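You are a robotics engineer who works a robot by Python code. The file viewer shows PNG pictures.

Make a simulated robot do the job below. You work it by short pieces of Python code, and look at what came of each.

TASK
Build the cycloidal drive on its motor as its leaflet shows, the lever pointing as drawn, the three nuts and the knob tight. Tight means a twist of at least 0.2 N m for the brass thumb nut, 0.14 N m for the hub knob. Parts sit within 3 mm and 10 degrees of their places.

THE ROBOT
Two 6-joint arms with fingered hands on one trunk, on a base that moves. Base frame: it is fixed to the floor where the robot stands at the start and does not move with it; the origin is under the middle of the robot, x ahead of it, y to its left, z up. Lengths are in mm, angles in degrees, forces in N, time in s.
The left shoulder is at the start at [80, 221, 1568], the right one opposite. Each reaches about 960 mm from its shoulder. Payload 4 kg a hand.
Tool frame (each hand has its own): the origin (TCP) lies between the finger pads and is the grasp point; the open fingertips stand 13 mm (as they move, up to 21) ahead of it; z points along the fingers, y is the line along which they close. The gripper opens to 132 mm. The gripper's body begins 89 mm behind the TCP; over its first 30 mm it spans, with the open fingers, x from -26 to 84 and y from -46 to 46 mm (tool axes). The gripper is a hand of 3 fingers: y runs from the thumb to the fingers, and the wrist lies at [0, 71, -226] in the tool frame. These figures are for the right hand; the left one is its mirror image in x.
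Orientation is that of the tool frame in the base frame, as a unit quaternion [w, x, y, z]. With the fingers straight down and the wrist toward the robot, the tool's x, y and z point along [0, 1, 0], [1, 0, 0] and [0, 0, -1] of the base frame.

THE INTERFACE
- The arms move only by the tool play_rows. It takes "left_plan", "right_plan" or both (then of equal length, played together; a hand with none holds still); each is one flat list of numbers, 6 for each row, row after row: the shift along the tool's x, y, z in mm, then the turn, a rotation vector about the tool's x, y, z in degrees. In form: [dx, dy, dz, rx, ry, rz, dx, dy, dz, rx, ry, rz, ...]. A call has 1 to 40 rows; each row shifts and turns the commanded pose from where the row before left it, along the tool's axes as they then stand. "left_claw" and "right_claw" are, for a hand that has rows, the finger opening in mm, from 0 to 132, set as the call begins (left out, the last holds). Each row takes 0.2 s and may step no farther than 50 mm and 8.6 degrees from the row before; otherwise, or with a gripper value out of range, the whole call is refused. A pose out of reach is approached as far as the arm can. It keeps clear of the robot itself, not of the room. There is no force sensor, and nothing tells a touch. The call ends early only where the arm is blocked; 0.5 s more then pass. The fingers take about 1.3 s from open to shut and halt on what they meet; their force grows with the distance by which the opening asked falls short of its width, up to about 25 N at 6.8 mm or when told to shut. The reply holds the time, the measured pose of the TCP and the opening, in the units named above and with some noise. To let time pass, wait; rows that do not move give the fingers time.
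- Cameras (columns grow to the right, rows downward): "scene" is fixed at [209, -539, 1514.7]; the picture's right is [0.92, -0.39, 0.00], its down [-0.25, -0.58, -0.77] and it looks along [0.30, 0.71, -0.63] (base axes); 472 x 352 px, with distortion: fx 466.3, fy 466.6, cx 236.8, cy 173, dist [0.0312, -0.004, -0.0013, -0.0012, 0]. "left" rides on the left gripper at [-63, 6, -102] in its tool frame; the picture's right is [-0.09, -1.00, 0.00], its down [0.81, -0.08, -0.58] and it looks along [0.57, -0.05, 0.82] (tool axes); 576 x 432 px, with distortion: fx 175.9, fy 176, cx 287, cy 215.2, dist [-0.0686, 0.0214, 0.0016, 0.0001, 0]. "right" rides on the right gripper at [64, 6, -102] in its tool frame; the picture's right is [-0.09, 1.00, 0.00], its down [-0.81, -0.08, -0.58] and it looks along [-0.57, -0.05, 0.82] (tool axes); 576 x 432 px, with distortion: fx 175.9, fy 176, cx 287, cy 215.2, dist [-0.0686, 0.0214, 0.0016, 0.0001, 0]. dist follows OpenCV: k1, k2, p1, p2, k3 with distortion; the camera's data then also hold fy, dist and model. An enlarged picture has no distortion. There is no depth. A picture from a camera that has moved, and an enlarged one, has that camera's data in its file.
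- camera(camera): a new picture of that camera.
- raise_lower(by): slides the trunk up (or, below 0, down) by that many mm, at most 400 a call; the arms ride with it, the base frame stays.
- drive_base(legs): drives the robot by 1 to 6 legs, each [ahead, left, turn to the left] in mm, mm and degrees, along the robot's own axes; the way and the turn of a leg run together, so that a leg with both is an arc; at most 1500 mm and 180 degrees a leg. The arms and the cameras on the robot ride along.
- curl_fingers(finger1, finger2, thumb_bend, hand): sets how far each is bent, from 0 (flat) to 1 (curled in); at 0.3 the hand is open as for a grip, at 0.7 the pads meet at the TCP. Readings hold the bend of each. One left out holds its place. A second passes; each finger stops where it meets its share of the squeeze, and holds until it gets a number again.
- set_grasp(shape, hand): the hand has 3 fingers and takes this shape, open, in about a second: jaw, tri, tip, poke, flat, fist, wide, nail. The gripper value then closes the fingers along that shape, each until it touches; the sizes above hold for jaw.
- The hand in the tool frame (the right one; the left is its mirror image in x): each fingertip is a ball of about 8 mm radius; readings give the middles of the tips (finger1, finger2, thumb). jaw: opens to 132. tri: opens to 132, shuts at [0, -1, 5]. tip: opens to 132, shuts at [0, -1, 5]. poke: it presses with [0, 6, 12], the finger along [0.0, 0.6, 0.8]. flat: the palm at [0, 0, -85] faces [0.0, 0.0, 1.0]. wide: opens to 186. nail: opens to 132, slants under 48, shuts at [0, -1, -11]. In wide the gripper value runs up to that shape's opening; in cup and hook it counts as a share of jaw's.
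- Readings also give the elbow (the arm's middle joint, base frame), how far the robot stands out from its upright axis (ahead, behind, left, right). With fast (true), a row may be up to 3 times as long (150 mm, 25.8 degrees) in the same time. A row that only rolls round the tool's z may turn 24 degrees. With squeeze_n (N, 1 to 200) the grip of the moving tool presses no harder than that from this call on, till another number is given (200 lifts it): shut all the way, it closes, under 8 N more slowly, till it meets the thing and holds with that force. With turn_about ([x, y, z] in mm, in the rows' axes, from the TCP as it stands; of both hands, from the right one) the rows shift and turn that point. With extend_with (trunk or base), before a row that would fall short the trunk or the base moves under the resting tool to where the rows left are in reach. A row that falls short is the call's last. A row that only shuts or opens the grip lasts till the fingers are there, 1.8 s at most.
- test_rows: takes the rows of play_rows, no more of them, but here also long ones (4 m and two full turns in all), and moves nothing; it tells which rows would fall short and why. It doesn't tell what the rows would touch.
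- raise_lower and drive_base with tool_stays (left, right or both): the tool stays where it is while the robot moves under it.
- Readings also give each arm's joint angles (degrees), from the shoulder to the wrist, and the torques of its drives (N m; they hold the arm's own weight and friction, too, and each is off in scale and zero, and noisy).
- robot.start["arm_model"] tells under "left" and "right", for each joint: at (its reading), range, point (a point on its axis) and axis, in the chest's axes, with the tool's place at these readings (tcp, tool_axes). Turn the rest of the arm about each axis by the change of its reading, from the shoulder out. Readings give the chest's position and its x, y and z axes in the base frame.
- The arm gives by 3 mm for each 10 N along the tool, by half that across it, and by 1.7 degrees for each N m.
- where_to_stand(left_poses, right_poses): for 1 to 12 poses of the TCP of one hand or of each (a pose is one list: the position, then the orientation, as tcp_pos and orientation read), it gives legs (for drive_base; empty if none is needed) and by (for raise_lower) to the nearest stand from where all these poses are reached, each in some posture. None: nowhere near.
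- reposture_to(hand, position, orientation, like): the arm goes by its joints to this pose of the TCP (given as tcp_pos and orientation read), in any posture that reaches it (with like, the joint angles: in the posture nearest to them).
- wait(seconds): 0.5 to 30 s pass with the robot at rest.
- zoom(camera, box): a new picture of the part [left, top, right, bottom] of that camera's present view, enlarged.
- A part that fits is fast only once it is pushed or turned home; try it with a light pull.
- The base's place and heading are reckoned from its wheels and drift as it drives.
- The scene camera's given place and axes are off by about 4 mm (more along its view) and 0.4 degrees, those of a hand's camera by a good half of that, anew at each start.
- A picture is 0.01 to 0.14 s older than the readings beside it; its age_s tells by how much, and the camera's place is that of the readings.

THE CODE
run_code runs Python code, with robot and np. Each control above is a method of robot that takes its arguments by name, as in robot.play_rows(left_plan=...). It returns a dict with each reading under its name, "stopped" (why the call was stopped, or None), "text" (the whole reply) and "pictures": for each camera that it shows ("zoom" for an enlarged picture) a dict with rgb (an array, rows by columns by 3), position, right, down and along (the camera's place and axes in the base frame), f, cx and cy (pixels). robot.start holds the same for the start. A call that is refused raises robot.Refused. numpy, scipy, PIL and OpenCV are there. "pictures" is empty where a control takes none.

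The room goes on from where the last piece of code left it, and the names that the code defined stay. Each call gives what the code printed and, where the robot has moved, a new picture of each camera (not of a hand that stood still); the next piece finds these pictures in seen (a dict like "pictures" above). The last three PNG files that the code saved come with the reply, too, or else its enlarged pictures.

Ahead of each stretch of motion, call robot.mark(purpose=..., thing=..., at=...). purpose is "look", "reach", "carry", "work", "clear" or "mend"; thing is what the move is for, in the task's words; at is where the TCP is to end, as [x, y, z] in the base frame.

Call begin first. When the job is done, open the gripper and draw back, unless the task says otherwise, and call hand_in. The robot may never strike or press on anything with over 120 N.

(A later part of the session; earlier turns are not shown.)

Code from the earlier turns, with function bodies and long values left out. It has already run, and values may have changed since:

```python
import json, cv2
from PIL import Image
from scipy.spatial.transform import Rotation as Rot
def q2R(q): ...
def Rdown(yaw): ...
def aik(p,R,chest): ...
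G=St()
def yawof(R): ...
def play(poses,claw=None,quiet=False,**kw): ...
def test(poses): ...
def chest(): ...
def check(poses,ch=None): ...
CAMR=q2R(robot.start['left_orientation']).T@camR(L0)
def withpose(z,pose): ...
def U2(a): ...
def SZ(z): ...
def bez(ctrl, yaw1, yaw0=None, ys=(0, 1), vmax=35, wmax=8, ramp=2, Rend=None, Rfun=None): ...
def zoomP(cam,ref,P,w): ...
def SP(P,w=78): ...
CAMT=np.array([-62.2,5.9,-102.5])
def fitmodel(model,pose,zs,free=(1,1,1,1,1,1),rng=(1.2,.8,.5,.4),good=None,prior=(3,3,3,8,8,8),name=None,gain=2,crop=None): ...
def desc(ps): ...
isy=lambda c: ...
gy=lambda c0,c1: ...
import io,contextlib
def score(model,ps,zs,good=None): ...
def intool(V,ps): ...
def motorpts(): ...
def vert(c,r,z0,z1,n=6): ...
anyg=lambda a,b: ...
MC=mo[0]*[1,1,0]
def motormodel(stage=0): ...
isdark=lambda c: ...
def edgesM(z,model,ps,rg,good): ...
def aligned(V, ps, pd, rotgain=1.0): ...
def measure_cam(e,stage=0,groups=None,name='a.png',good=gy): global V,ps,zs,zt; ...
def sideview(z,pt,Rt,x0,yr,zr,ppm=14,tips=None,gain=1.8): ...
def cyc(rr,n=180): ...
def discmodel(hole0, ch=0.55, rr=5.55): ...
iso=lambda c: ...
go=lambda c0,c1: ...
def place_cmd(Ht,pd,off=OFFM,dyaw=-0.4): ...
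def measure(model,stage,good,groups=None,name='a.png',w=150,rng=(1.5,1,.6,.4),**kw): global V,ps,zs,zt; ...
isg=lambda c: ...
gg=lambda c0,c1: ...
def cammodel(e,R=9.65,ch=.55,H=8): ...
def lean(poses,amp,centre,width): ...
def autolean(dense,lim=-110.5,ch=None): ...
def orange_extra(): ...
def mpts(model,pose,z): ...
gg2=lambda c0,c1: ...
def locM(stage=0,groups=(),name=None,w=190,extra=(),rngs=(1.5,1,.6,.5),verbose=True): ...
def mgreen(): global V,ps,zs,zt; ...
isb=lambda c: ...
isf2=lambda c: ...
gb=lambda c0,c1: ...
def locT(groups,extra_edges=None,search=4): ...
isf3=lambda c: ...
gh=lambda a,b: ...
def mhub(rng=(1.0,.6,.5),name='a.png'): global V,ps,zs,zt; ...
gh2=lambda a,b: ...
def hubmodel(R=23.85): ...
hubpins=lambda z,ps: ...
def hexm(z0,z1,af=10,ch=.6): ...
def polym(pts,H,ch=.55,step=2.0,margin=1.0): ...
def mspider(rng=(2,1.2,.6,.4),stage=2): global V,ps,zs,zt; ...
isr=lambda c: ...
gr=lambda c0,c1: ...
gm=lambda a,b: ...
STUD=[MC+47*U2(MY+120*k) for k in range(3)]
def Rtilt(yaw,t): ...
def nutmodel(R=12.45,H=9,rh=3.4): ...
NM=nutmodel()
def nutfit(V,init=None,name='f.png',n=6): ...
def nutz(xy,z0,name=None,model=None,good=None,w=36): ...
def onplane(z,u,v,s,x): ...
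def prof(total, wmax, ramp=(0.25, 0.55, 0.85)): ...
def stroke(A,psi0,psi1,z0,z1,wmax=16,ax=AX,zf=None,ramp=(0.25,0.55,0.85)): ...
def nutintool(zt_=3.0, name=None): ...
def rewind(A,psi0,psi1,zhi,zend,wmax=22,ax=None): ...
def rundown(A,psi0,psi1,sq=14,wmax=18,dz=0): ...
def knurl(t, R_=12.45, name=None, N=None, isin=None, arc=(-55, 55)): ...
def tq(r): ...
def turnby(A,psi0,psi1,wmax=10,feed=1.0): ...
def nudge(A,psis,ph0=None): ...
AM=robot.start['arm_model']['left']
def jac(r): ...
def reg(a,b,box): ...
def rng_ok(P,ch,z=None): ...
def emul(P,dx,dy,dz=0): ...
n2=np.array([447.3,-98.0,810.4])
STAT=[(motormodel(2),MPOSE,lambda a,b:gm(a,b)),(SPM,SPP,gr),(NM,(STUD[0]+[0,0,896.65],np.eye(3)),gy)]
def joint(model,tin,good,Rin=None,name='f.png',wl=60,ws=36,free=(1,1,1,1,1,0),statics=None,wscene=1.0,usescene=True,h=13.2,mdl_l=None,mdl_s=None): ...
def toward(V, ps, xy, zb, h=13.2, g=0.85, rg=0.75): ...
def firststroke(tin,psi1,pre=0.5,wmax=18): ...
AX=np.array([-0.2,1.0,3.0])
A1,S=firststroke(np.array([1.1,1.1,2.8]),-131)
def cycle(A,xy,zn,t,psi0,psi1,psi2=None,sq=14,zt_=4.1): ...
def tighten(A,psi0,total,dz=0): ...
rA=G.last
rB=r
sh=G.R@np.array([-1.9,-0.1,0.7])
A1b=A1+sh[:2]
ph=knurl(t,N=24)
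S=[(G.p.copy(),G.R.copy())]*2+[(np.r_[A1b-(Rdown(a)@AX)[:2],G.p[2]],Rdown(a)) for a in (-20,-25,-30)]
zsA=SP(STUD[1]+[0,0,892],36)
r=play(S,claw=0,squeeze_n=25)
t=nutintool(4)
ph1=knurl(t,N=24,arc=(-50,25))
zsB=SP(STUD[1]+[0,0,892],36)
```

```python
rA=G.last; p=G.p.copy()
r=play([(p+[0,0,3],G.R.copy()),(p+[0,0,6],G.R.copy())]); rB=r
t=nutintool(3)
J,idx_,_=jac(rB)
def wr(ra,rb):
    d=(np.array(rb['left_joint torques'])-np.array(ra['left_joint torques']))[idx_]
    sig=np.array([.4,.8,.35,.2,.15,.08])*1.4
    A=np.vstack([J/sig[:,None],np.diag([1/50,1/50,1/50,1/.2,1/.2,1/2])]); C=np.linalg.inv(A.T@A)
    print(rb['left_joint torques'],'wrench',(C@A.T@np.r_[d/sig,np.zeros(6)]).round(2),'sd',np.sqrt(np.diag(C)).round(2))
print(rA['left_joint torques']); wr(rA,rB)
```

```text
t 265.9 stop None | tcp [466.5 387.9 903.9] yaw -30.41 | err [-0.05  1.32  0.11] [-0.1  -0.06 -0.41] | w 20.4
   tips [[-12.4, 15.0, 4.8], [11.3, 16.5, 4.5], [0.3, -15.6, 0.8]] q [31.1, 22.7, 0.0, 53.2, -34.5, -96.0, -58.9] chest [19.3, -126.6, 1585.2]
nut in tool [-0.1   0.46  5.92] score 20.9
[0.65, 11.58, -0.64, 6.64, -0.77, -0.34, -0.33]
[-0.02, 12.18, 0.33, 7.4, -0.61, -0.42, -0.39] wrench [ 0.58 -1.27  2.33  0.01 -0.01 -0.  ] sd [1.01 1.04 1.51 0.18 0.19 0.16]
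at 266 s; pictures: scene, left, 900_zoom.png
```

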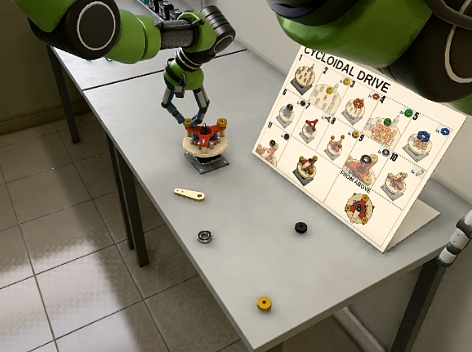

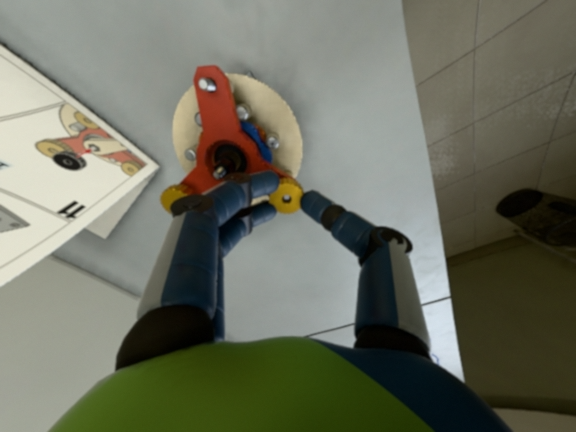

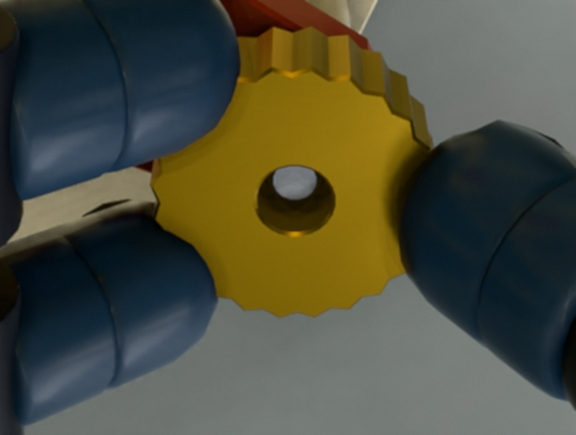

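```python
def frames(q):
    ax=[np.array(a,float) for a in AM['axis']]; pts=[np.array(p,float) for p in AM['point']]; tcp=np.array(AM['tcp'],float); Rl=[np.eye(3) for _ in range(7)]
    for i in range(7):
        if np.linalg.norm(ax[i])<.5: continue
        Rr=Rot.from_rotvec(ax[i]*np.radians(q[i]-AM['at'][i])).as_matrix()
        for j in range(i,7): Rl[j]=Rr@Rl[j]
        for j in range(i+1,7): ax[j]=Rr@ax[j]; pts[j]=pts[i]+Rr@(pts[j]-pts[i])
        tcp=pts[i]+Rr@(tcp-pts[i])
    return ax,pts,Rl,tcp
IDX=[0,1,3,4,5,6]
def regr(q):
    ax,pts,Rl,tcp=frames(q); g=np.array([0,0,1.]); Y=np.zeros((6,24))
    for a,i in enumerate(IDX):
        for b,j in enumerate(IDX):
            if j<i: continue
            Y[a,4*b]=np.cross(ax[i],(pts[j]-pts[i])/1000)@g
            for k in range(3): Y[a,4*b+1+k]=np.cross(ax[i],Rl[j][:,k]*.1)@g
    J=np.array([np.r_[np.cross(ax[i],(tcp-pts[i])/1000),ax[i]] for i in IDX])
    return Y,J
LG=[l for l in G.log if 'left_joint torques' in l['r']]
Q=np.array([l['r']['left_joint angles'] for l in LG]);TQ=np.array([l['r']['left_joint torques'] for l in LG])[:,IDX];TT=np.array([l['r']['t'] for l in LG]);W=np.array([l['r']['left_width'] for l in LG])
YJ=[regr(q) for q in Q]
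contact=((TT>122.5)&(TT<190)|(TT>210))&(W<23)
X=np.array([np.hstack([Y,np.eye(6)]) for Y,J in YJ]); sig=np.array([.4,.8,.35,.2,.15,.08])
for it in range(3):
    A=(X[~contact]/sig[None,:,None]).reshape(-1,30); b=(TQ[~contact]/sig).ravel()
    th=np.linalg.lstsq(np.vstack([A,np.eye(30)*.02]),np.r_[b,np.zeros(30)],rcond=None)[0]
    res=TQ-X@th; sig=1.48*np.median(abs(res[~contact]),axis=0)
print(len(LG),contact.sum(),'noise',sig.round(3))
for i in np.where(TT>122)[0]:
    J=YJ[i][1]; A=np.vstack([J/sig[:,None],np.diag([1/50,1/50,1/50,1/.1,1/.1,1/2])]); C=np.linalg.inv(A.T@A); w=C@A.T@np.r_[res[i]/sig,np.zeros(6)]
    R=LG[i]['R']; ye=np.degrees(Rot.from_matrix(q2R(LG[i]['r']['left_orientation'])@R.T).as_rotvec())[2]
    print('%.0f psi %4.0f w %4.1f %s F(tool)'%(TT[i],yawof(R),W[i],'*' if contact[i] else ' '),(R.T@w[:3]).round(1),'Mz %.2f +-%.2f'%(w[5],C[5,5]**.5),'d7 %.2f yawerr %.2f'%(res[i,5],ye))
```

```text
114 28 noise [0.42 0.55 0.57 0.09 0.11 0.07]
122 psi -170 w 19.5   F(tool) [ 0.3 -0.1 -0. ] Mz 0.01 +-0.10 d7 0.03 yawerr -0.51
123 psi -170 w 19.4 * F(tool) [-0.6  1.2  0.3] Mz -0.02 +-0.10 d7 -0.07 yawerr -0.51
124 psi -170 w 18.7 * F(tool) [-0.4  0.5  1.2] Mz -0.14 +-0.10 d7 -0.15 yawerr -0.51
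127 psi   20 w 18.8 * F(tool) [-0.5  3.5  2.7] Mz -0.14 +-0.09 d7 -0.10 yawerr -0.21
130 psi -135 w 18.3 * F(tool) [-2.2  2.9 -2.3] Mz 0.01 +-0.11 d7 -0.20 yawerr -0.18
135 psi -155 w 27.8   F(tool) [0.2 0.  0.2] Mz -0.12 +-0.11 d7 -0.08 yawerr -0.25
141 psi -135 w 19.7 * F(tool) [-1.2  1.2 -2.4] Mz -0.05 +-0.11 d7 -0.16 yawerr -0.18
146 psi -155 w 28.4   F(tool) [-0.6 -0.9  1.5] Mz 0.01 +-0.11 d7 -0.04 yawerr -0.35
152 psi -135 w 19.8 * F(tool) [ 1.   3.3 -1.7] Mz 0.05 +-0.11 d7 0.12 yawerr -0.43
158 psi -157 w 28.1   F(tool) [ 0.   0.1 -0.6] Mz -0.08 +-0.11 d7 -0.05 yawerr -0.57
158 psi -157 w 28.1   F(tool) [-0.  -0.7  1.9] Mz -0.10 +-0.11 d7 -0.08 yawerr -0.57
162 psi   15 w 18.2 * F(tool) [ 2.2  2.8 -2.8] Mz -0.15 +-0.09 d7 0.17 yawerr -0.78
165 psi  -53 w 18.0 * F(tool) [ 4.5 -0.3  0.4] Mz -0.21 +-0.08 d7 0.25 yawerr -0.67
166 psi  -90 w 18.3 * F(tool) [ 5.5 -1.3 -0.1] Mz -0.23 +-0.09 d7 0.32 yawerr -0.57
168 psi -131 w 18.3 * F(tool) [ 2.6 -4.   0. ] Mz -0.10 +-0.11 d7 0.18 yawerr -0.22
173 psi -172 w 26.7   F(tool) [-0.1 -0.3 -0.6] Mz 0.01 +-0.10 d7 0.01 yawerr -0.13
176 psi  136 w 18.9 * F(tool) [ 0.5  5.9 -4.5] Mz -0.04 +-0.09 d7 0.01 yawerr -0.32
178 psi   83 w 18.5 * F(tool) [-1.4  5.5 -3.1] Mz 0.06 +-0.09 d7 -0.06 yawerr -0.57
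180 psi   16 w 19.0 * F(tool) [ 1.   4.7 -2.1] Mz -0.21 +-0.09 d7 -0.03 yawerr 0.19
181 psi    6 w 19.0 * F(tool) [ 1.1  4.  -2.7] Mz -0.26 +-0.09 d7 -0.14 yawerr 0.25
182 psi   -6 w 18.7 * F(tool) [ 2.6  2.8 -3.3] Mz -0.39 +-0.09 d7 -0.01 yawerr 0.18
183 psi  -29 w 18.7 * F(tool) [-3.4  1.9 -3.8] Mz -0.09 +-0.09 d7 -0.36 yawerr 0.19
184 psi  -29 w 25.4   F(tool) [-0.1  0.  -0.9] Mz -0.06 +-0.09 d7 -0.05 yawerr -0.32
186 psi  -29 w 25.5   F(tool) [-1.6 -1.5 -0.8] Mz -0.03 +-0.09 d7 -0.14 yawerr -0.32
188 psi  -41 w 19.7 * F(tool) [ 1.4  1.3 -3.8] Mz -0.17 +-0.08 d7 -0.03 yawerr 0.03
189 psi  -60 w 19.9 * F(tool) [ 0.5  0.9 -1.5] Mz -0.31 +-0.08 d7 -0.23 yawerr 0.27
191 psi  -40 w 36.2   F(tool) [ 0.3 -0.4 -0.5] Mz 0.08 +-0.09 d7 0.05 yawerr -0.20
198 psi  140 w 36.2   F(tool) [-0.2  0.7 -2.8] Mz -0.01 +-0.11 d7 -0.02 yawerr -0.46
201 psi  140 w 36.4   F(tool) [-0.3  1.1  0.3] Mz -0.09 +-0.10 d7 -0.11 yawerr -0.56
202 psi  140 w 19.3   F(tool) [0.1 0.7 0.3] Mz 0.04 +-0.10 d7 0.07 yawerr -0.56
207 psi -151 w 19.2   F(tool) [-0.4  1.4 -2. ] Mz 0.07 +-0.11 d7 0.02 yawerr -0.34
208 psi -151 w 19.3   F(tool) [-0.4 -0.8  1.8] Mz 0.01 +-0.10 d7 -0.03 yawerr -0.49
209 psi -151 w 19.3   F(tool) [-1.   0.6 -0.3] Mz -0.03 +-0.10 d7 -0.11 yawerr -0.43
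211 psi -151 w 19.3 * F(tool) [-1.   0.4  1.4] Mz 0.03 +-0.11 d7 -0.07 yawerr -0.49
216 psi -131 w 19.5 * F(tool) [ 1.9 -1.4  2. ] Mz 0.10 +-0.11 d7 0.25 yawerr -0.33
222 psi -151 w 28.3   F(tool) [ 0.1 -1.3  2.5] Mz -0.12 +-0.11 d7 -0.09 yawerr -0.49
227 psi -131 w 19.5 * F(tool) [ 0.7 -0.5  0.8] Mz 0.03 +-0.11 d7 0.09 yawerr -0.22
233 psi -151 w 28.0   F(tool) [ 0.2  0.4 -0.6] Mz 0.03 +-0.11 d7 0.04 yawerr -0.34
238 psi -131 w 19.1 * F(tool) [ 0.  -0.3  1.1] Mz 0.03 +-0.11 d7 0.04 yawerr -0.47
244 psi -151 w 27.4   F(tool) [-0.2 -1.3  0.6] Mz -0.04 +-0.11 d7 -0.06 yawerr -0.59
249 psi -131 w 19.4 * F(tool) [-1.7  0.1  0.4] Mz -0.01 +-0.11 d7 -0.17 yawerr -0.33
254 psi  175 w 27.5   F(tool) [ 0.2 -1.1  1.9] Mz 0.06 +-0.09 d7 0.08 yawerr -0.43
259 psi   15 w 19.8 * F(tool) [-2.2  3.6 -1.1] Mz -0.27 +-0.09 d7 -0.41 yawerr 0.02
260 psi   -5 w 19.6 * F(tool) [-0.1  1.9 -1.9] Mz -0.27 +-0.09 d7 -0.26 yawerr 0.06
261 psi  -17 w 19.6 * F(tool) [-3.6  0.2 -4.3] Mz -0.11 +-0.09 d7 -0.38 yawerr -0.09
263 psi  -17 w 25.5   F(tool) [-0.6 -0.5 -0.8] Mz -0.06 +-0.09 d7 -0.11 yawerr -0.15
263 psi  -17 w 25.8   F(tool) [-2.   1.  -1.5] Mz 0.02 +-0.09 d7 -0.14 yawerr -0.15
265 psi  -30 w 21.8 * F(tool) [ 0.3 -0.7 -3. ] Mz -0.15 +-0.08 d7 -0.04 yawerr -0.41
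266 psi  -30 w 20.4 * F(tool) [-0.5  0.3 -5. ] Mz -0.15 +-0.09 d7 -0.10 yawerr -0.41
at 266 s; pictures: none, as the robot has not moved
```

```python
STAT.append((NM,(STUD[1]+[0,0,896.63],np.eye(3)),gy))
ps2=132
OFFP=np.array([1.0,-0.3,0.5])
h=n2-Rdown(ps2)@np.array([-0.4,1.2,0])+[0,0,22]-OFFP
p=G.p.copy(); up=[(p+[0,0,d],G.R.copy()) for d in (1,5,14)]
sv=(G.p.copy(),G.R.copy()); G.p=up[-1][0]
for c in ([[p[0],p[1],990],[560,260,960],[610,90,800],[455,-80,880]],[[p[0],p[1],985],[580,280,960],[620,90,790],[455,-80,880]]):
    path=bez(c+[h],ps2,yaw0=-30,ys=(0.1,1),vmax=34,wmax=8.4,ramp=2)
    print(check(path)); print(np.array([np.r_[q,yawof(R),aik(q,R,chest())[5]] for q,R in path]).round(0)[::2])
G.p,G.R=sv
test(up+path)
```

```text
23 rows; q min [ -24.   -2.    0.   44.  -35. -115.  -61.] max [ 31.  28.   0.  74.  42. -35. 140.] jump 15.0
False
[[ 468.  385.  929.  -30. -100.]
 [ 492.  344.  950.  -25. -108.]
 [ 516.  290.  939.   -8. -114.]
 [ 529.  243.  923.    9. -115.]
 [ 536.  198.  908.   25. -112.]
 [ 538.  154.  893.   42. -106.]
 [ 535.  110.  880.   59.  -99.]
 [ 527.   66.  869.   76.  -88.]
 [ 513.   22.  860.   93.  -75.]
 [ 493.  -25.  853.  109.  -60.]
 [ 463.  -75.  847.  126.  -43.]
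 [ 447.  -99.  832.  132.  -35.]]
23 rows; q min [ -24.   -2.    0.   37.  -35. -113.  -60.] max [ 30.  32.   0.  73.  42. -35. 140.] jump 15.0
True
[[ 468.  385.  929.  -30. -100.]
 [ 498.  346.  947.  -24. -108.]
 [ 524.  294.  935.   -8. -112.]
 [ 538.  248.  919.    9. -112.]
 [ 546.  204.  903.   26. -109.]
 [ 547.  159.  889.   43. -104.]
 [ 544.  115.  876.   59.  -97.]
 [ 534.   70.  865.   76.  -87.]
 [ 518.   24.  857.   93.  -75.]
 [ 496.  -24.  851.  110.  -60.]
 [ 464.  -75.  846.  126.  -43.]
 [ 447.  -99.  832.  132.  -35.]]
26 rows; every row is in reach
left fingertips at the last pose, as now bent (base frame): [[443.0, -79.0, 830.0], [425.0, -94.0, 830.0], [455.0, -110.0, 834.0]]
at 266 s; pictures: scene
```

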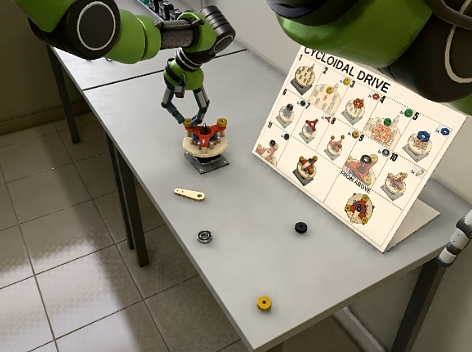

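```python
robot.mark(purpose='reach',thing='brass thumb nut',at=[447.3,-98,814])
r=play([(G.p.copy(),G.R.copy())]+up+path,claw=33)
t=nutintool(22,name='g.png')
for k in (0,1): nutz(STUD[k],896.6)
zs=SP(MC+[0,0,885],78); Image.fromarray(zs['rgb']).resize((1416,1053),Image.BICUBIC).save('zs.png')
```

```text
t 273.2 stop None | tcp [444.  -96.2 834.2] yaw 131.33 | err [-2.81  2.66  2.3 ] [ 0.15 -0.07 -0.67] | w 32.7
   tips [[-12.1, 23.9, 5.5], [12.4, 24.6, 5.5], [0.0, -25.0, 4.5]] q [-24.0, -3.0, 0.0, 74.3, 26.5, -36.8, 138.7] chest [17.3, -130.8, 1584.7]
nut in tool [-2.04 -2.21 21.12] score 7.6
fit n [118] med res 0.105 dx [-0.11  0.   -0.18  0.    0.    0.  ]
nut top [546.31 357.4  896.62] score 33.7
fit n [126] med res 0.102 dx [ 0.  0. -0.  0.  0.  0.]
nut top [471.01 388.62 896.63] score 33.4
at 273 s; pictures: scene, left, g.png, zs.png
```

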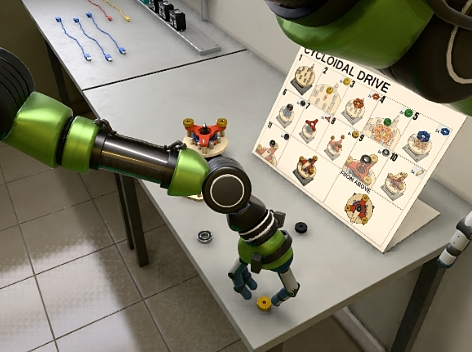

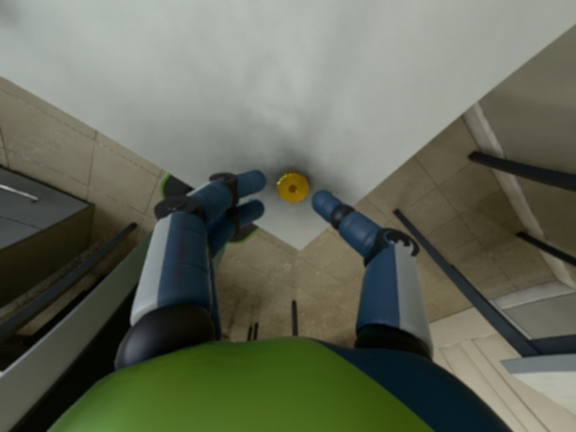

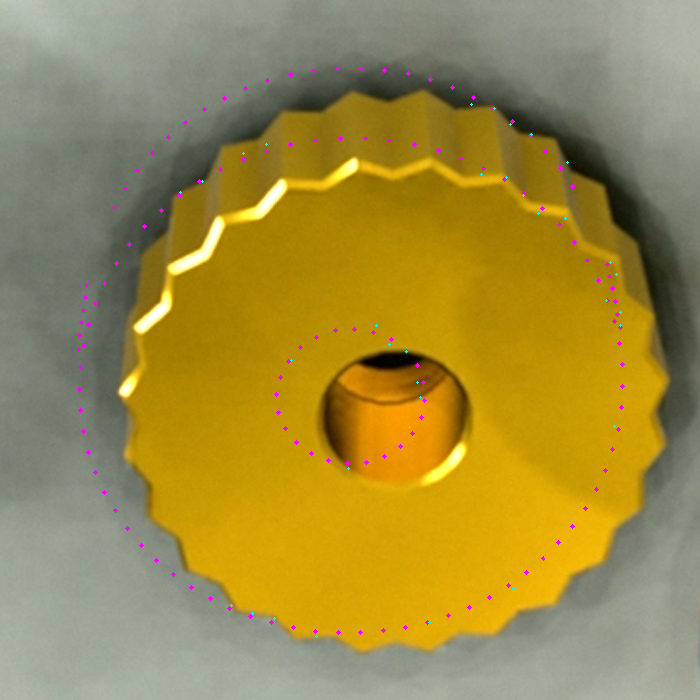

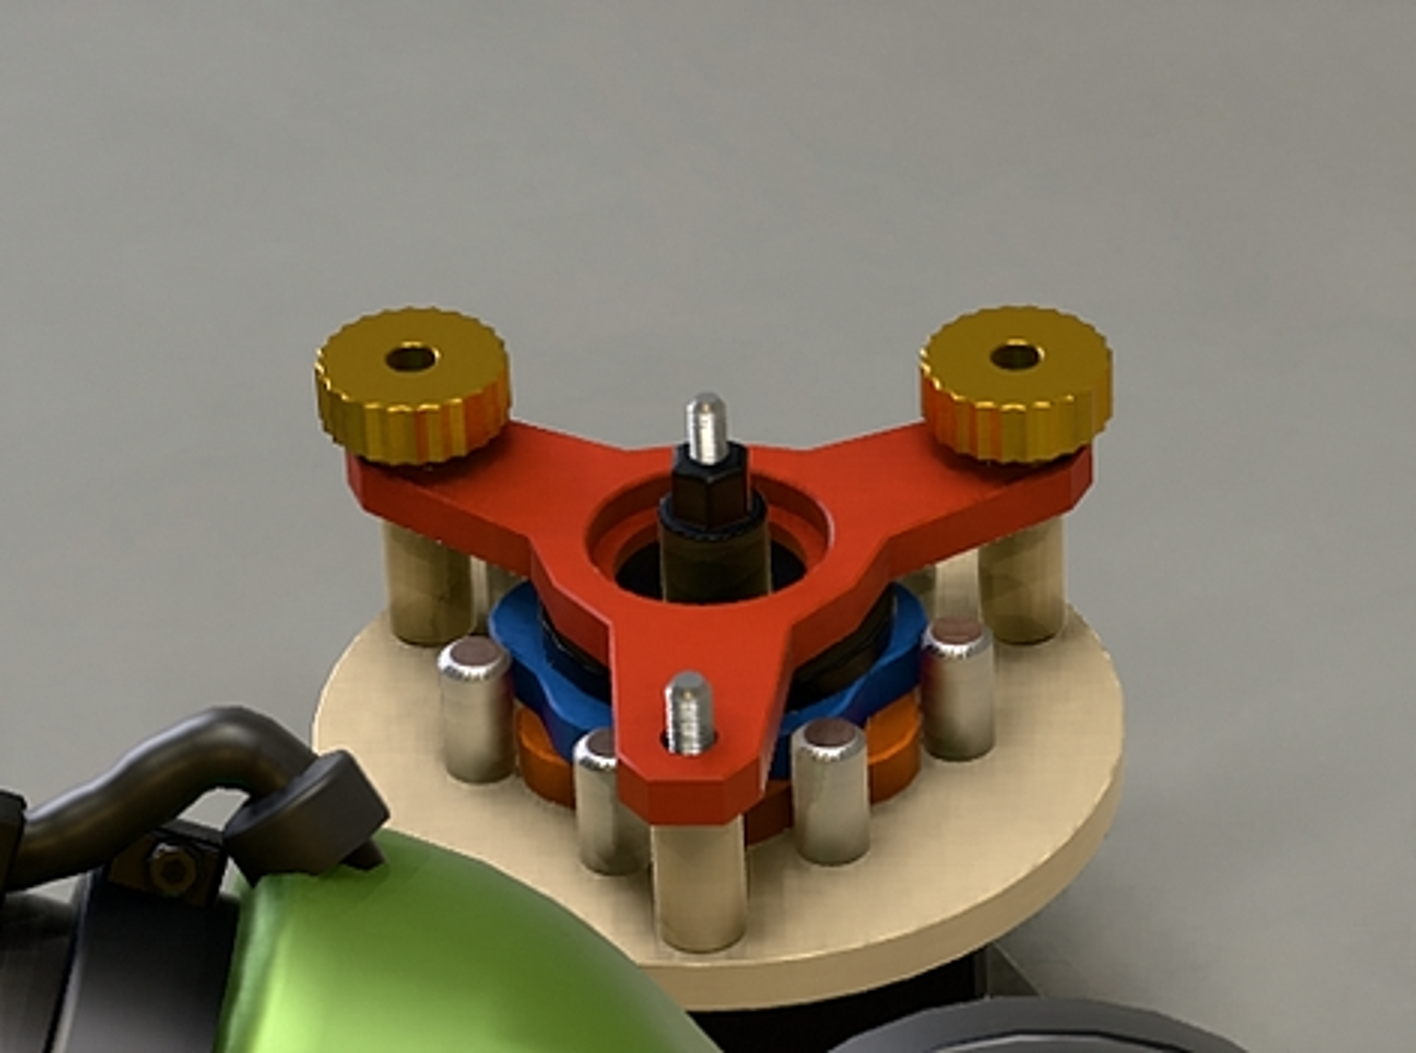

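```python
def nutintool(zt_=3.0,name=None,c0=(0,1),span=(-2,0,2),model=None,good=None,w=72):
    model=NM if model is None else model; good=gy if good is None else good
    ref=robot.camera(camera='left')['pictures']['left']
    Rt=G.R; pt=G.p; pose=(pt+Rt@CAMT,Rt@CAMR); c=pt+Rt@[c0[0],c0[1],zt_]
    z=withpose(zoomP('left',withpose(ref,pose),c,w),pose)
    best=None
    for dx in span:
      for dy in span:
        with contextlib.redirect_stdout(io.StringIO()):
            try: p=fitmodel(model,(c+Rt@[dx,dy,0],np.eye(3)),[z],free=(1,1,1,0,0,0),good=good,prior=(5,5,3,1,1,1))
            except Exception: continue
        s=score(model,p,[z],good)
        if best is None or s>best[0]: best=(s,p)
    with contextlib.redirect_stdout(io.StringIO()):
        p=fitmodel(model,best[1],[z],free=(1,1,1,0,0,0),good=good,rng=(.4,),name=name)
    t=Rt.T@(p[0]-pt); print('part in tool',t.round(2),'score %.1f'%best[0]); return t
t=nutintool(22,name='g.png',c0=(-1,-4))
```

```text
part in tool [-0.06 -4.62 23.45] score 32.4
at 273 s; pictures: g.png
```

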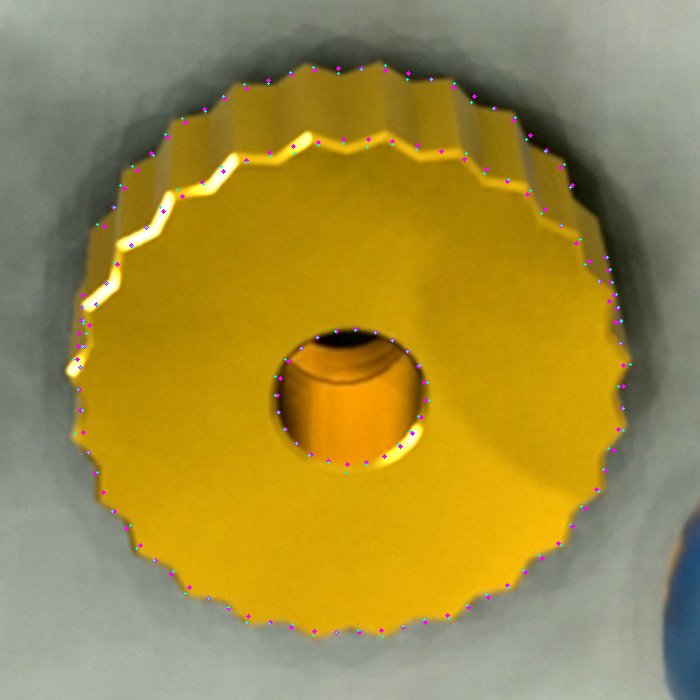

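```python
d=t-np.array([-0.3,0.7,4.3]); p=G.p.copy()
S=[(p+G.R@np.array([d[0]*a,d[1]*a,d[2]*b]),G.R.copy()) for a,b in [(.4,.06),(.8,.2),(1,.45),(1,.72),(1,.91),(1,1)]]
r=play(S); t=nutintool(4,name='g.png')
```

```text
t 274.7 stop None | tcp [ 448.1 -102.8  815.1] yaw 131.33 | err [-2.09  0.17  2.35] [ 0.15 -0.07 -0.67] | w 32.7
   tips [[-12.1, 23.9, 5.5], [12.4, 24.6, 5.5], [0.0, -25.0, 4.5]] q [-24.7, -0.7, 0.0, 68.1, 28.3, -33.1, 136.7] chest [17.3, -130.8, 1584.7]
part in tool [-2.03  1.64  3.99] score 31.7
at 275 s; pictures: scene, left, g.png
```

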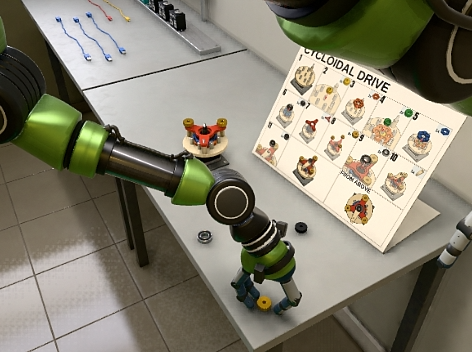

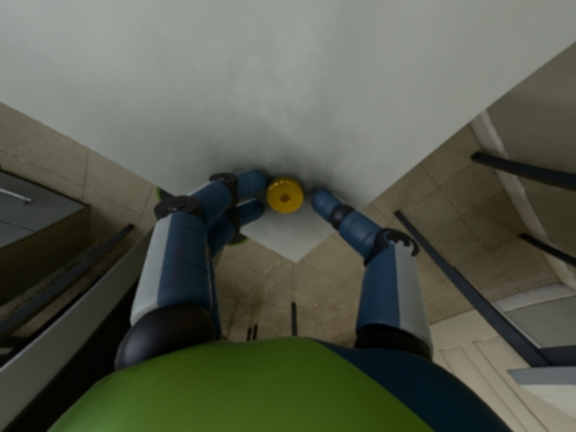

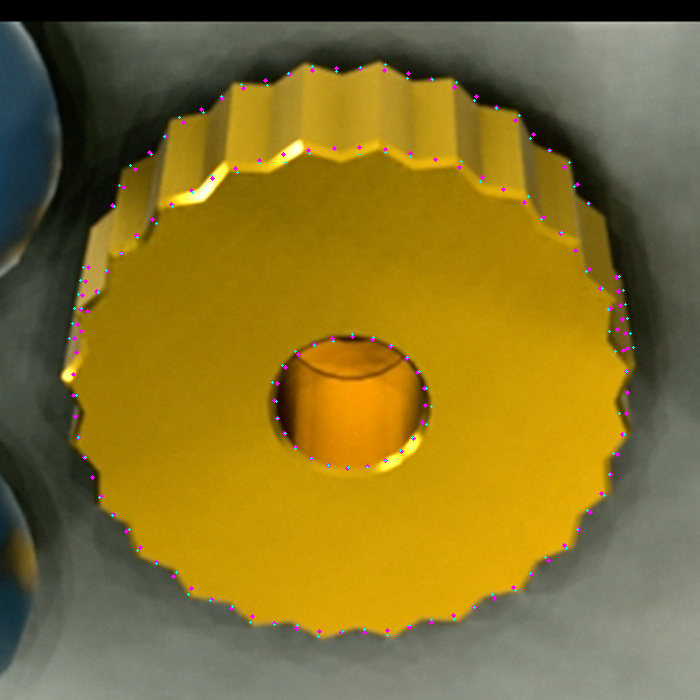

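```python
p=G.p+G.R@[-1.3,0.3,0.2]
r=play([(p,G.R.copy())]*3,claw=0,squeeze_n=14)
t=nutintool(4,name='g.png')
p0=G.p.copy();R0=G.R.copy()
lift=[(p0+[0,0,h],R0) for h in (0.8,1.8,3.5,7.5,15,29,49)]
OFFM=np.array([3.0,1.0,0.])
tgt=STUD[2]+[0,0,914.0]-np.r_[(Rdown(200)@[-.2,1.4,0])[:2],0]-OFFM
sv=(G.p.copy(),G.R.copy()); G.p=lift[-1][0]
path=bez([[p0[0]+2,p0[1]+5,935],[465,180,940],[tgt[0],tgt[1],960],tgt],200,yaw0=132,vmax=40,ramp=2)
G.p,G.R=sv
print(np.array([p for p,R in path]).round(0)); print(check(lift+path)); test(lift+path)
```

```text
t 275.8 stop None | tcp [ 448.  -101.8  813.6] yaw 131.33 | err [-2.95  0.08  1.05] [ 0.    0.   -0.67] | w 19.4
   tips [[-12.1, 18.0, 5.1], [11.7, 17.3, 5.3], [0.1, -15.6, 3.0]] q [-24.4, -0.5, 0.0, 67.8, 28.7, -33.1, 136.2] chest [17.3, -130.8, 1584.6]
part in tool [-0.74  2.14  3.07] score 23.0
[[451. -99. 872.]
 [453. -81. 890.]
 [455. -45. 906.]
 [457.  -7. 917.]
 [459.  31. 925.]
 [462.  70. 930.]
 [464. 109. 935.]
 [467. 149. 938.]
 [470. 188. 941.]
 [473. 227. 941.]
 [476. 266. 939.]
 [479. 297. 930.]
 [480. 306. 921.]
 [480. 307. 914.]]
21 rows; q min [-24. -11.   0.  66.  10. -54. 136.] max [ 31.   1.   0.  99.  30. -32. 164.] jump 6.0
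True
21 rows; every row is in reach
left fingertips at the last pose, as now bent (base frame): [[460.0, 313.0, 913.0], [468.0, 291.0, 913.0], [496.0, 313.0, 915.0]]
at 276 s; pictures: scene, left, g.png
```

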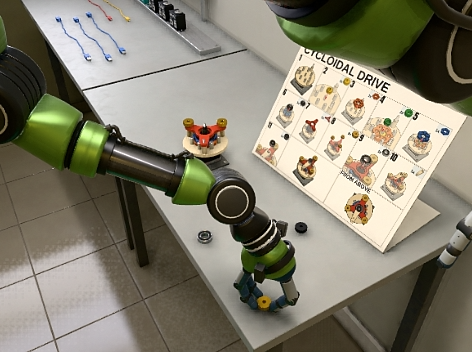

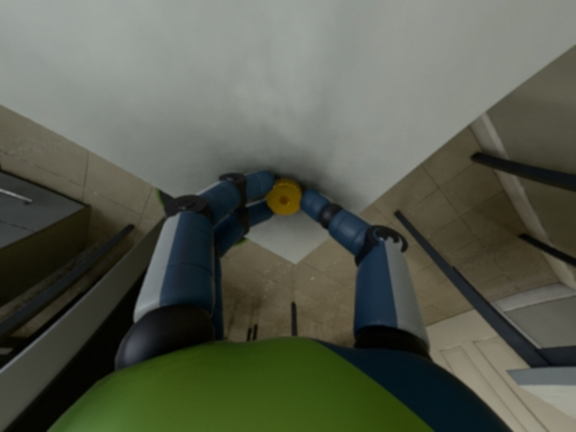

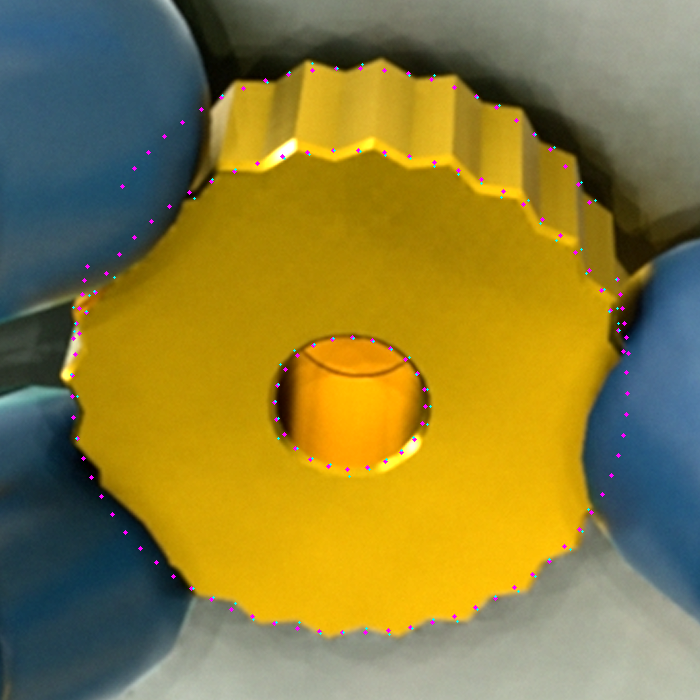

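```python
robot.mark(purpose='carry',thing='brass thumb nut',at=[481.5,308,904])
zn_=np.r_[np.radians(2.3)*U2(195)[:2],1.]; Rend=Rot.from_rotvec(np.cross(zn_,[0,0,1])).as_matrix()@Rdown(200)
sv=(G.p.copy(),G.R.copy()); G.p=lift[-1][0]
path=bez([[p0[0]+2,p0[1]+5,935],[465,180,940],[tgt[0],tgt[1],960],tgt],200,yaw0=132,vmax=40,ramp=2,Rend=Rend)
G.p,G.R=sv
assert check(lift+path)
r=play(lift+path)
V,ps=joint(NM,[-0.3,1.7,2.9],gy)
```

```text
21 rows; q min [-24. -11.   0.  66.   9. -56. 136.] max [ 31.   1.   0.  99.  30. -32. 166.] jump 6.0
t 281.0 stop None | tcp [481.1 307.4 915.2] yaw -160.61 | err [1.24 0.21 1.2 ] [ 0.28 -0.06 -0.63] | w 19.0
   tips [[-12.2, 15.9, 5.0], [11.7, 17.3, 5.3], [0.1, -15.6, 3.0]] q [30.7, 0.7, 0.0, 85.0, 8.9, -48.6, 164.9] chest [18.2, -129.8, 1583.6]
n [102, 102, 107, 32] [83, 75] med 0.092 | tcp [482.66 308.06 916.13] tcp-cmd [2.8  0.87 2.13] rot [ 0.37 -0.12 -0.59]
   p [480.64 308.08 912.92] heading -0.0 tilt 0.7 toward -131 | bottom [480.75 308.2  899.72] | in tool [-0.66  1.78  3.29]
at 281 s; pictures: scene, left, f.png
```

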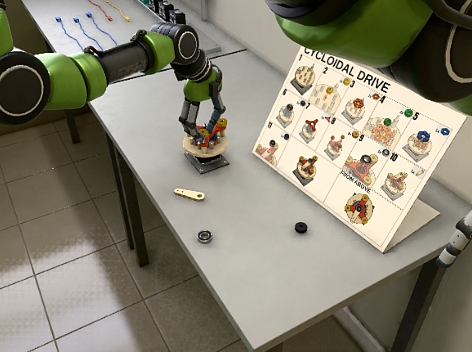

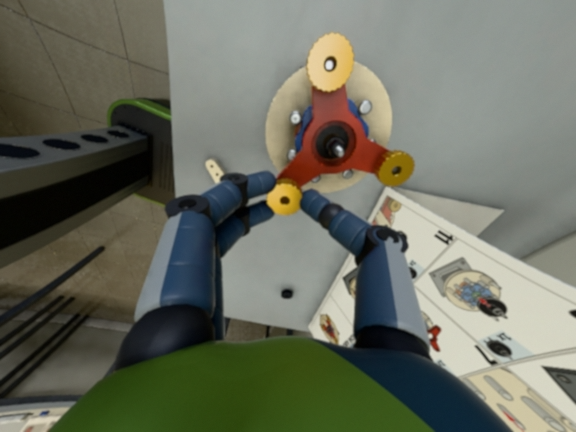

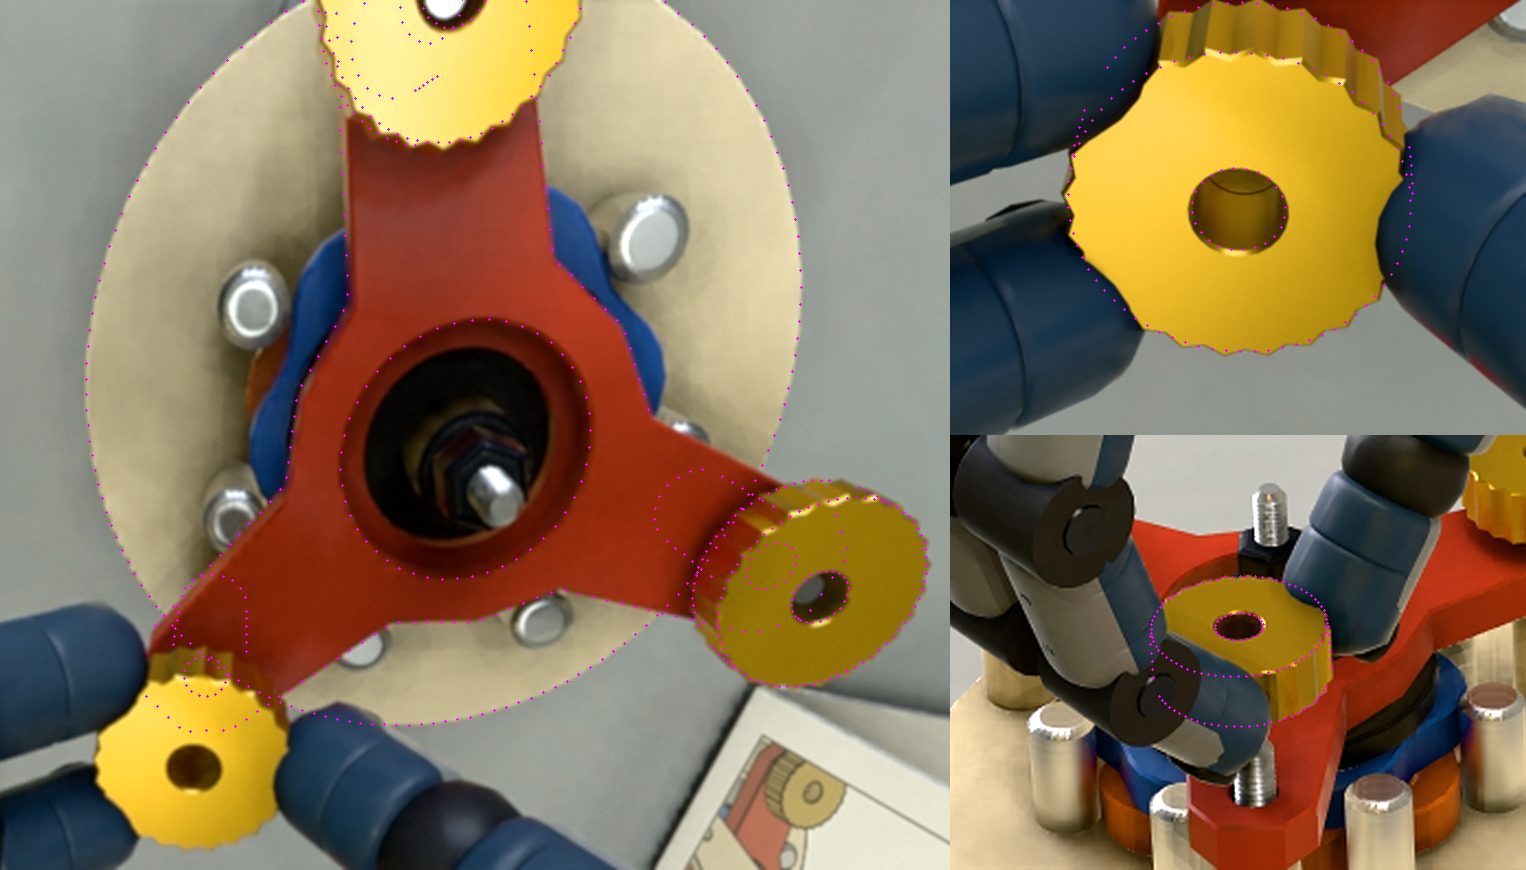

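```python
p=G.p.copy();R=G.R.copy()
r=play([(p+[.5,-.25,-dz],R) for dz in (1.2,3.2,5.2,6.5,7.5)])
V,ps=joint(NM,[-0.5,1.7,3.2],gy); print(r['left_joint torques'])
```

```text
t 282.3 stop None | tcp [479.9 308.  909.3] yaw -160.52 | err [-0.46  1.06  2.8 ] [ 0.28 -0.05 -0.53] | w 19.0
   tips [[-12.2, 15.9, 5.0], [11.7, 17.3, 5.3], [0.1, -15.6, 3.0]] q [30.7, 0.8, 0.0, 84.0, 9.1, -47.6, 164.6] chest [18.2, -129.8, 1583.6]
n [102, 99, 112, 29] [83, 72] med 0.094 | tcp [481.86 308.01 910.34] tcp-cmd [1.5  1.07 3.84] rot [ 0.37 -0.07 -0.55]
   p [479.82 307.99 907.16] heading -0.0 tilt 0.9 toward -143 | bottom [479.98 308.11 893.96] | in tool [-0.63  1.81  3.26]
[0.56, 6.44, 0.18, 6.51, 0.12, 0.68, -0.35]
at 282 s; pictures: scene, left, f.png
```

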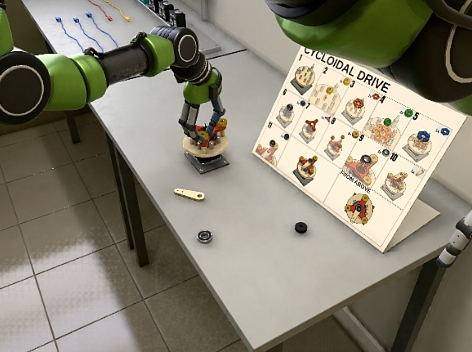

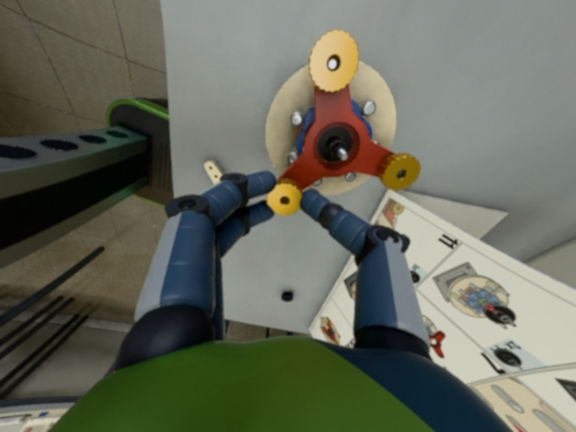

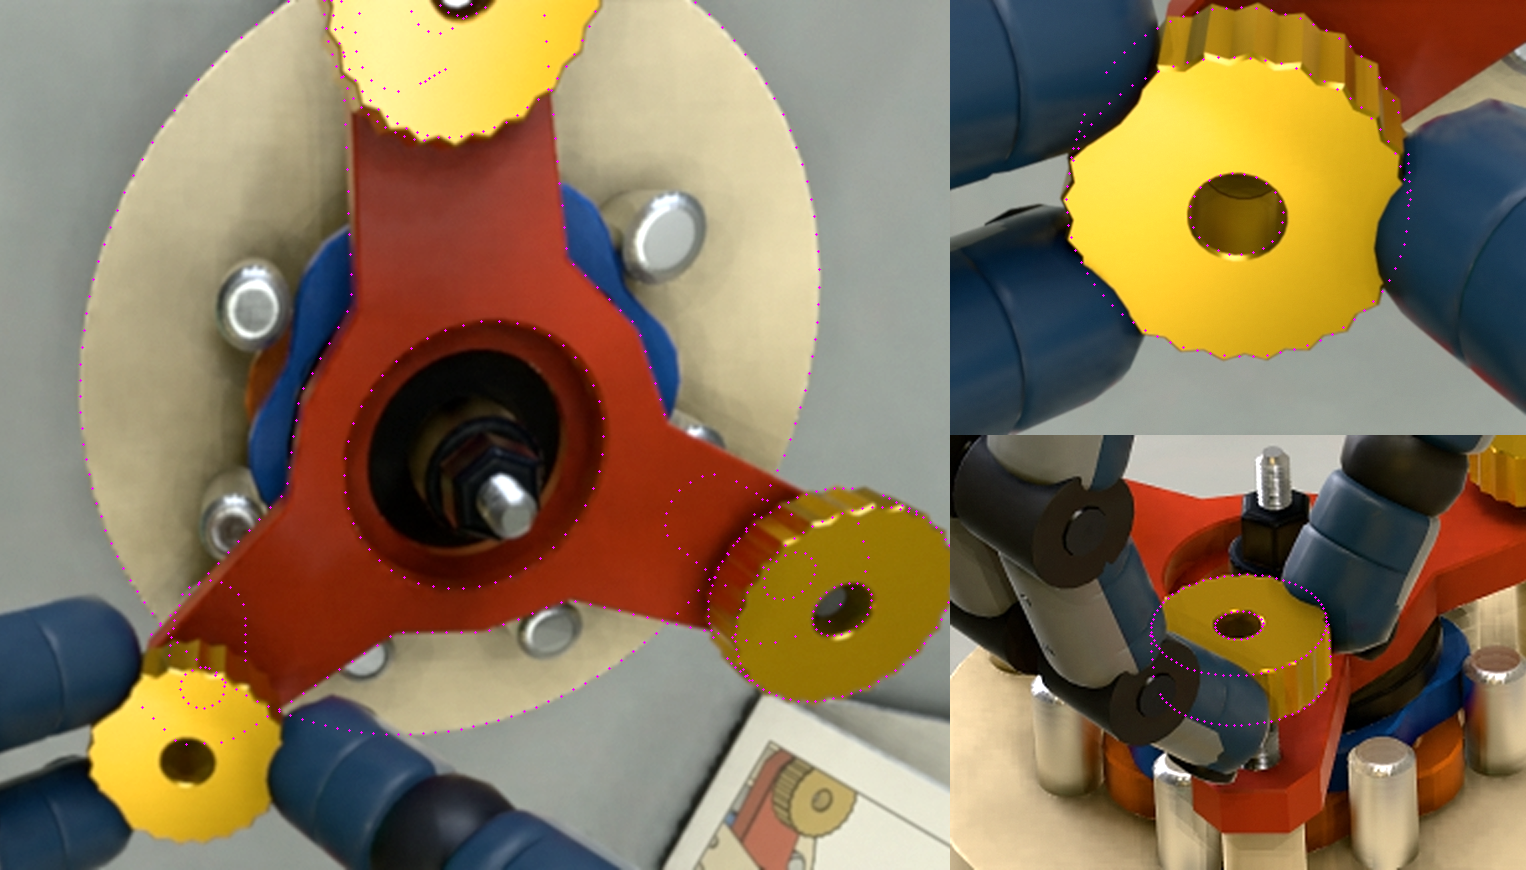

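```python
p=G.p.copy();R=G.R.copy()
r=play([(p+[1.2,-.15,-dz],R) for dz in (0.0,0.8,1.8,2.8,3.8)])
V,ps=joint(NM,[-0.5,1.7,3.2],gy); print(r['left_joint torques'])
```

```text
t 283.6 stop None | tcp [482.7 308.3 907.5] yaw -160.61 | err [1.14 1.51 4.8 ] [ 0.28 -0.06 -0.63] | w 19.0
   tips [[-12.2, 15.9, 5.0], [11.9, 16.2, 3.6], [0.1, -15.6, 3.0]] q [30.5, 1.2, 0.0, 82.7, 9.0, -46.8, 164.7] chest [18.1, -129.8, 1583.6]
n [97, 94, 102, 28] [87, 70] med 0.092 | tcp [483.81 307.68 905.81] tcp-cmd [2.25 0.89 3.11] rot [ 0.36 -0.02 -0.6 ]
   p [482.14 307.91 902.63] heading 0.0 tilt 0.7 toward 91 | bottom [482.14 307.75 889.43] | in tool [-0.74  1.38  3.24]
[0.31, 6.54, 0.03, 7.39, 0.17, 0.99, -0.27]
at 284 s; pictures: scene, left, f.png
```

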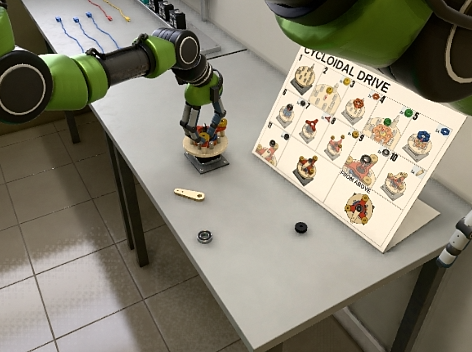

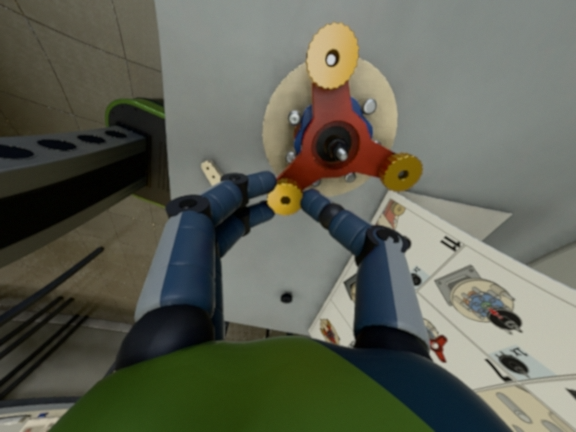

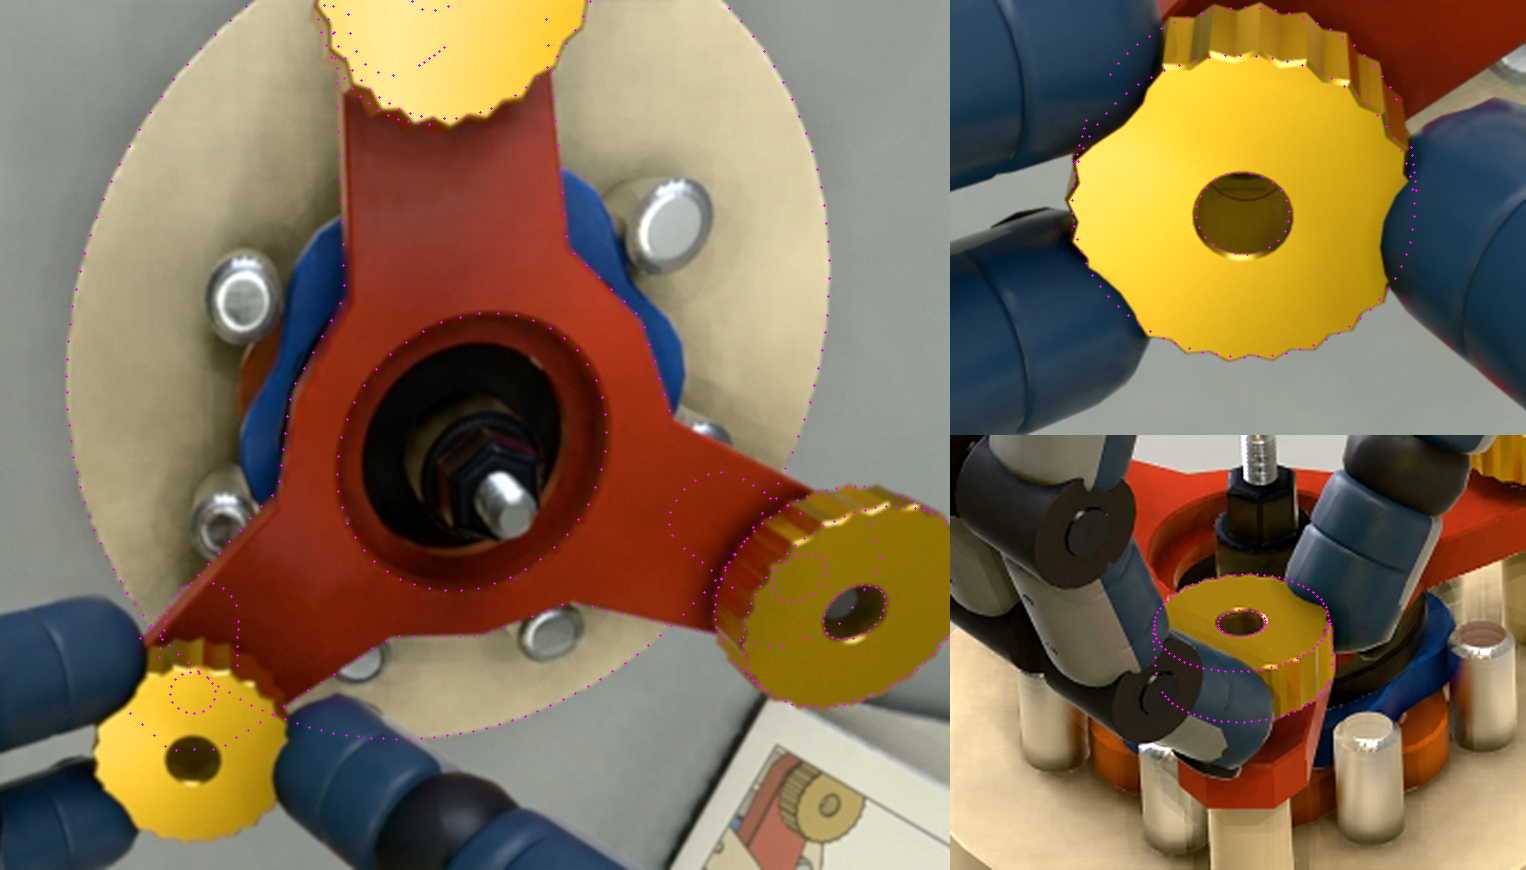

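```python
robot.mark(purpose='work',thing='brass thumb nut',at=[481.5,308,901])
p=G.p.copy(); pre=[(p+[-.3,0,-1.4],G.R.copy()),(p+[-.5,0,-2.8],G.R.copy())]
sv=G.p.copy(); G.p=pre[-1][0]
A2,S=firststroke(np.array([-0.7,1.4,3.2]),-140,pre=0.5); G.p=sv
print(A2,check(pre+S)); test(pre+S)
r=play(pre+S); print(tq(r)); t1=nutintool(3)
off=899.75+t1[2]-G.p[2]; print('off',off)
if not r['stopped']:
    r=play(rewind(A2,-140,200,908.0-off+.5,899.75+4.1-off+.3),claw=27); print(tq(r))
    ps=nutz(STUD[2],899.7,name='f.png'); t=nutintool(4)
```

```text
27 rows; q min [  20.    0.    0.   46.  -41. -112. -161.] max [ 38.  26.   0.  81.  40. -43. 165.] jump 18.0
[479.38 306.94] True
27 rows; every row is in reach
left fingertips at the last pose, as now bent (base frame): [[460.0, 307.0, 898.0], [476.0, 289.0, 899.0], [493.0, 318.0, 900.0]]
t 289.6 stop None | tcp [481.  308.4 903.4] yaw -140.41 | err [0.73 0.97 4.94] [ 0.06 -0.15 -0.41] | w 18.9
   tips [[-11.7, 16.3, 4.2], [11.9, 16.2, 3.6], [0.3, -16.3, 3.8]] q [27.4, -0.2, 0.0, 83.4, -11.0, -44.0, -162.7] chest [18.5, -129.9, 1583.6]
tq [-0.16, 0.48, -0.44] yawerr -0.41
part in tool [-0.82  0.82  2.77] score 21.0
off 4.069354485820554
t 295.0 stop None | tcp [480.8 307.9 905.7] yaw -160.62 | err [0.41 0.81 5.62] [ 0.25 -0.04 -0.62] | w 26.1
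   tips [[-12.3, 21.0, 4.5], [12.9, 20.9, 5.7], [0.3, -21.9, 3.6]] q [31.1, -0.2, 0.0, 83.6, 10.7, -44.1, 163.0] chest [18.1, -129.9, 1583.6]
tq [0.16, 0.8, -0.28] yawerr -0.62
fit n [99] med res 0.100 dx [-0.01  0.    0.    0.    0.    0.  ]
nut top [481.63 307.9  899.7 ] score 28.4
part in tool [0.12 0.94 4.2 ] score 28.9
at 295 s; pictures: scene, left, f.png
```

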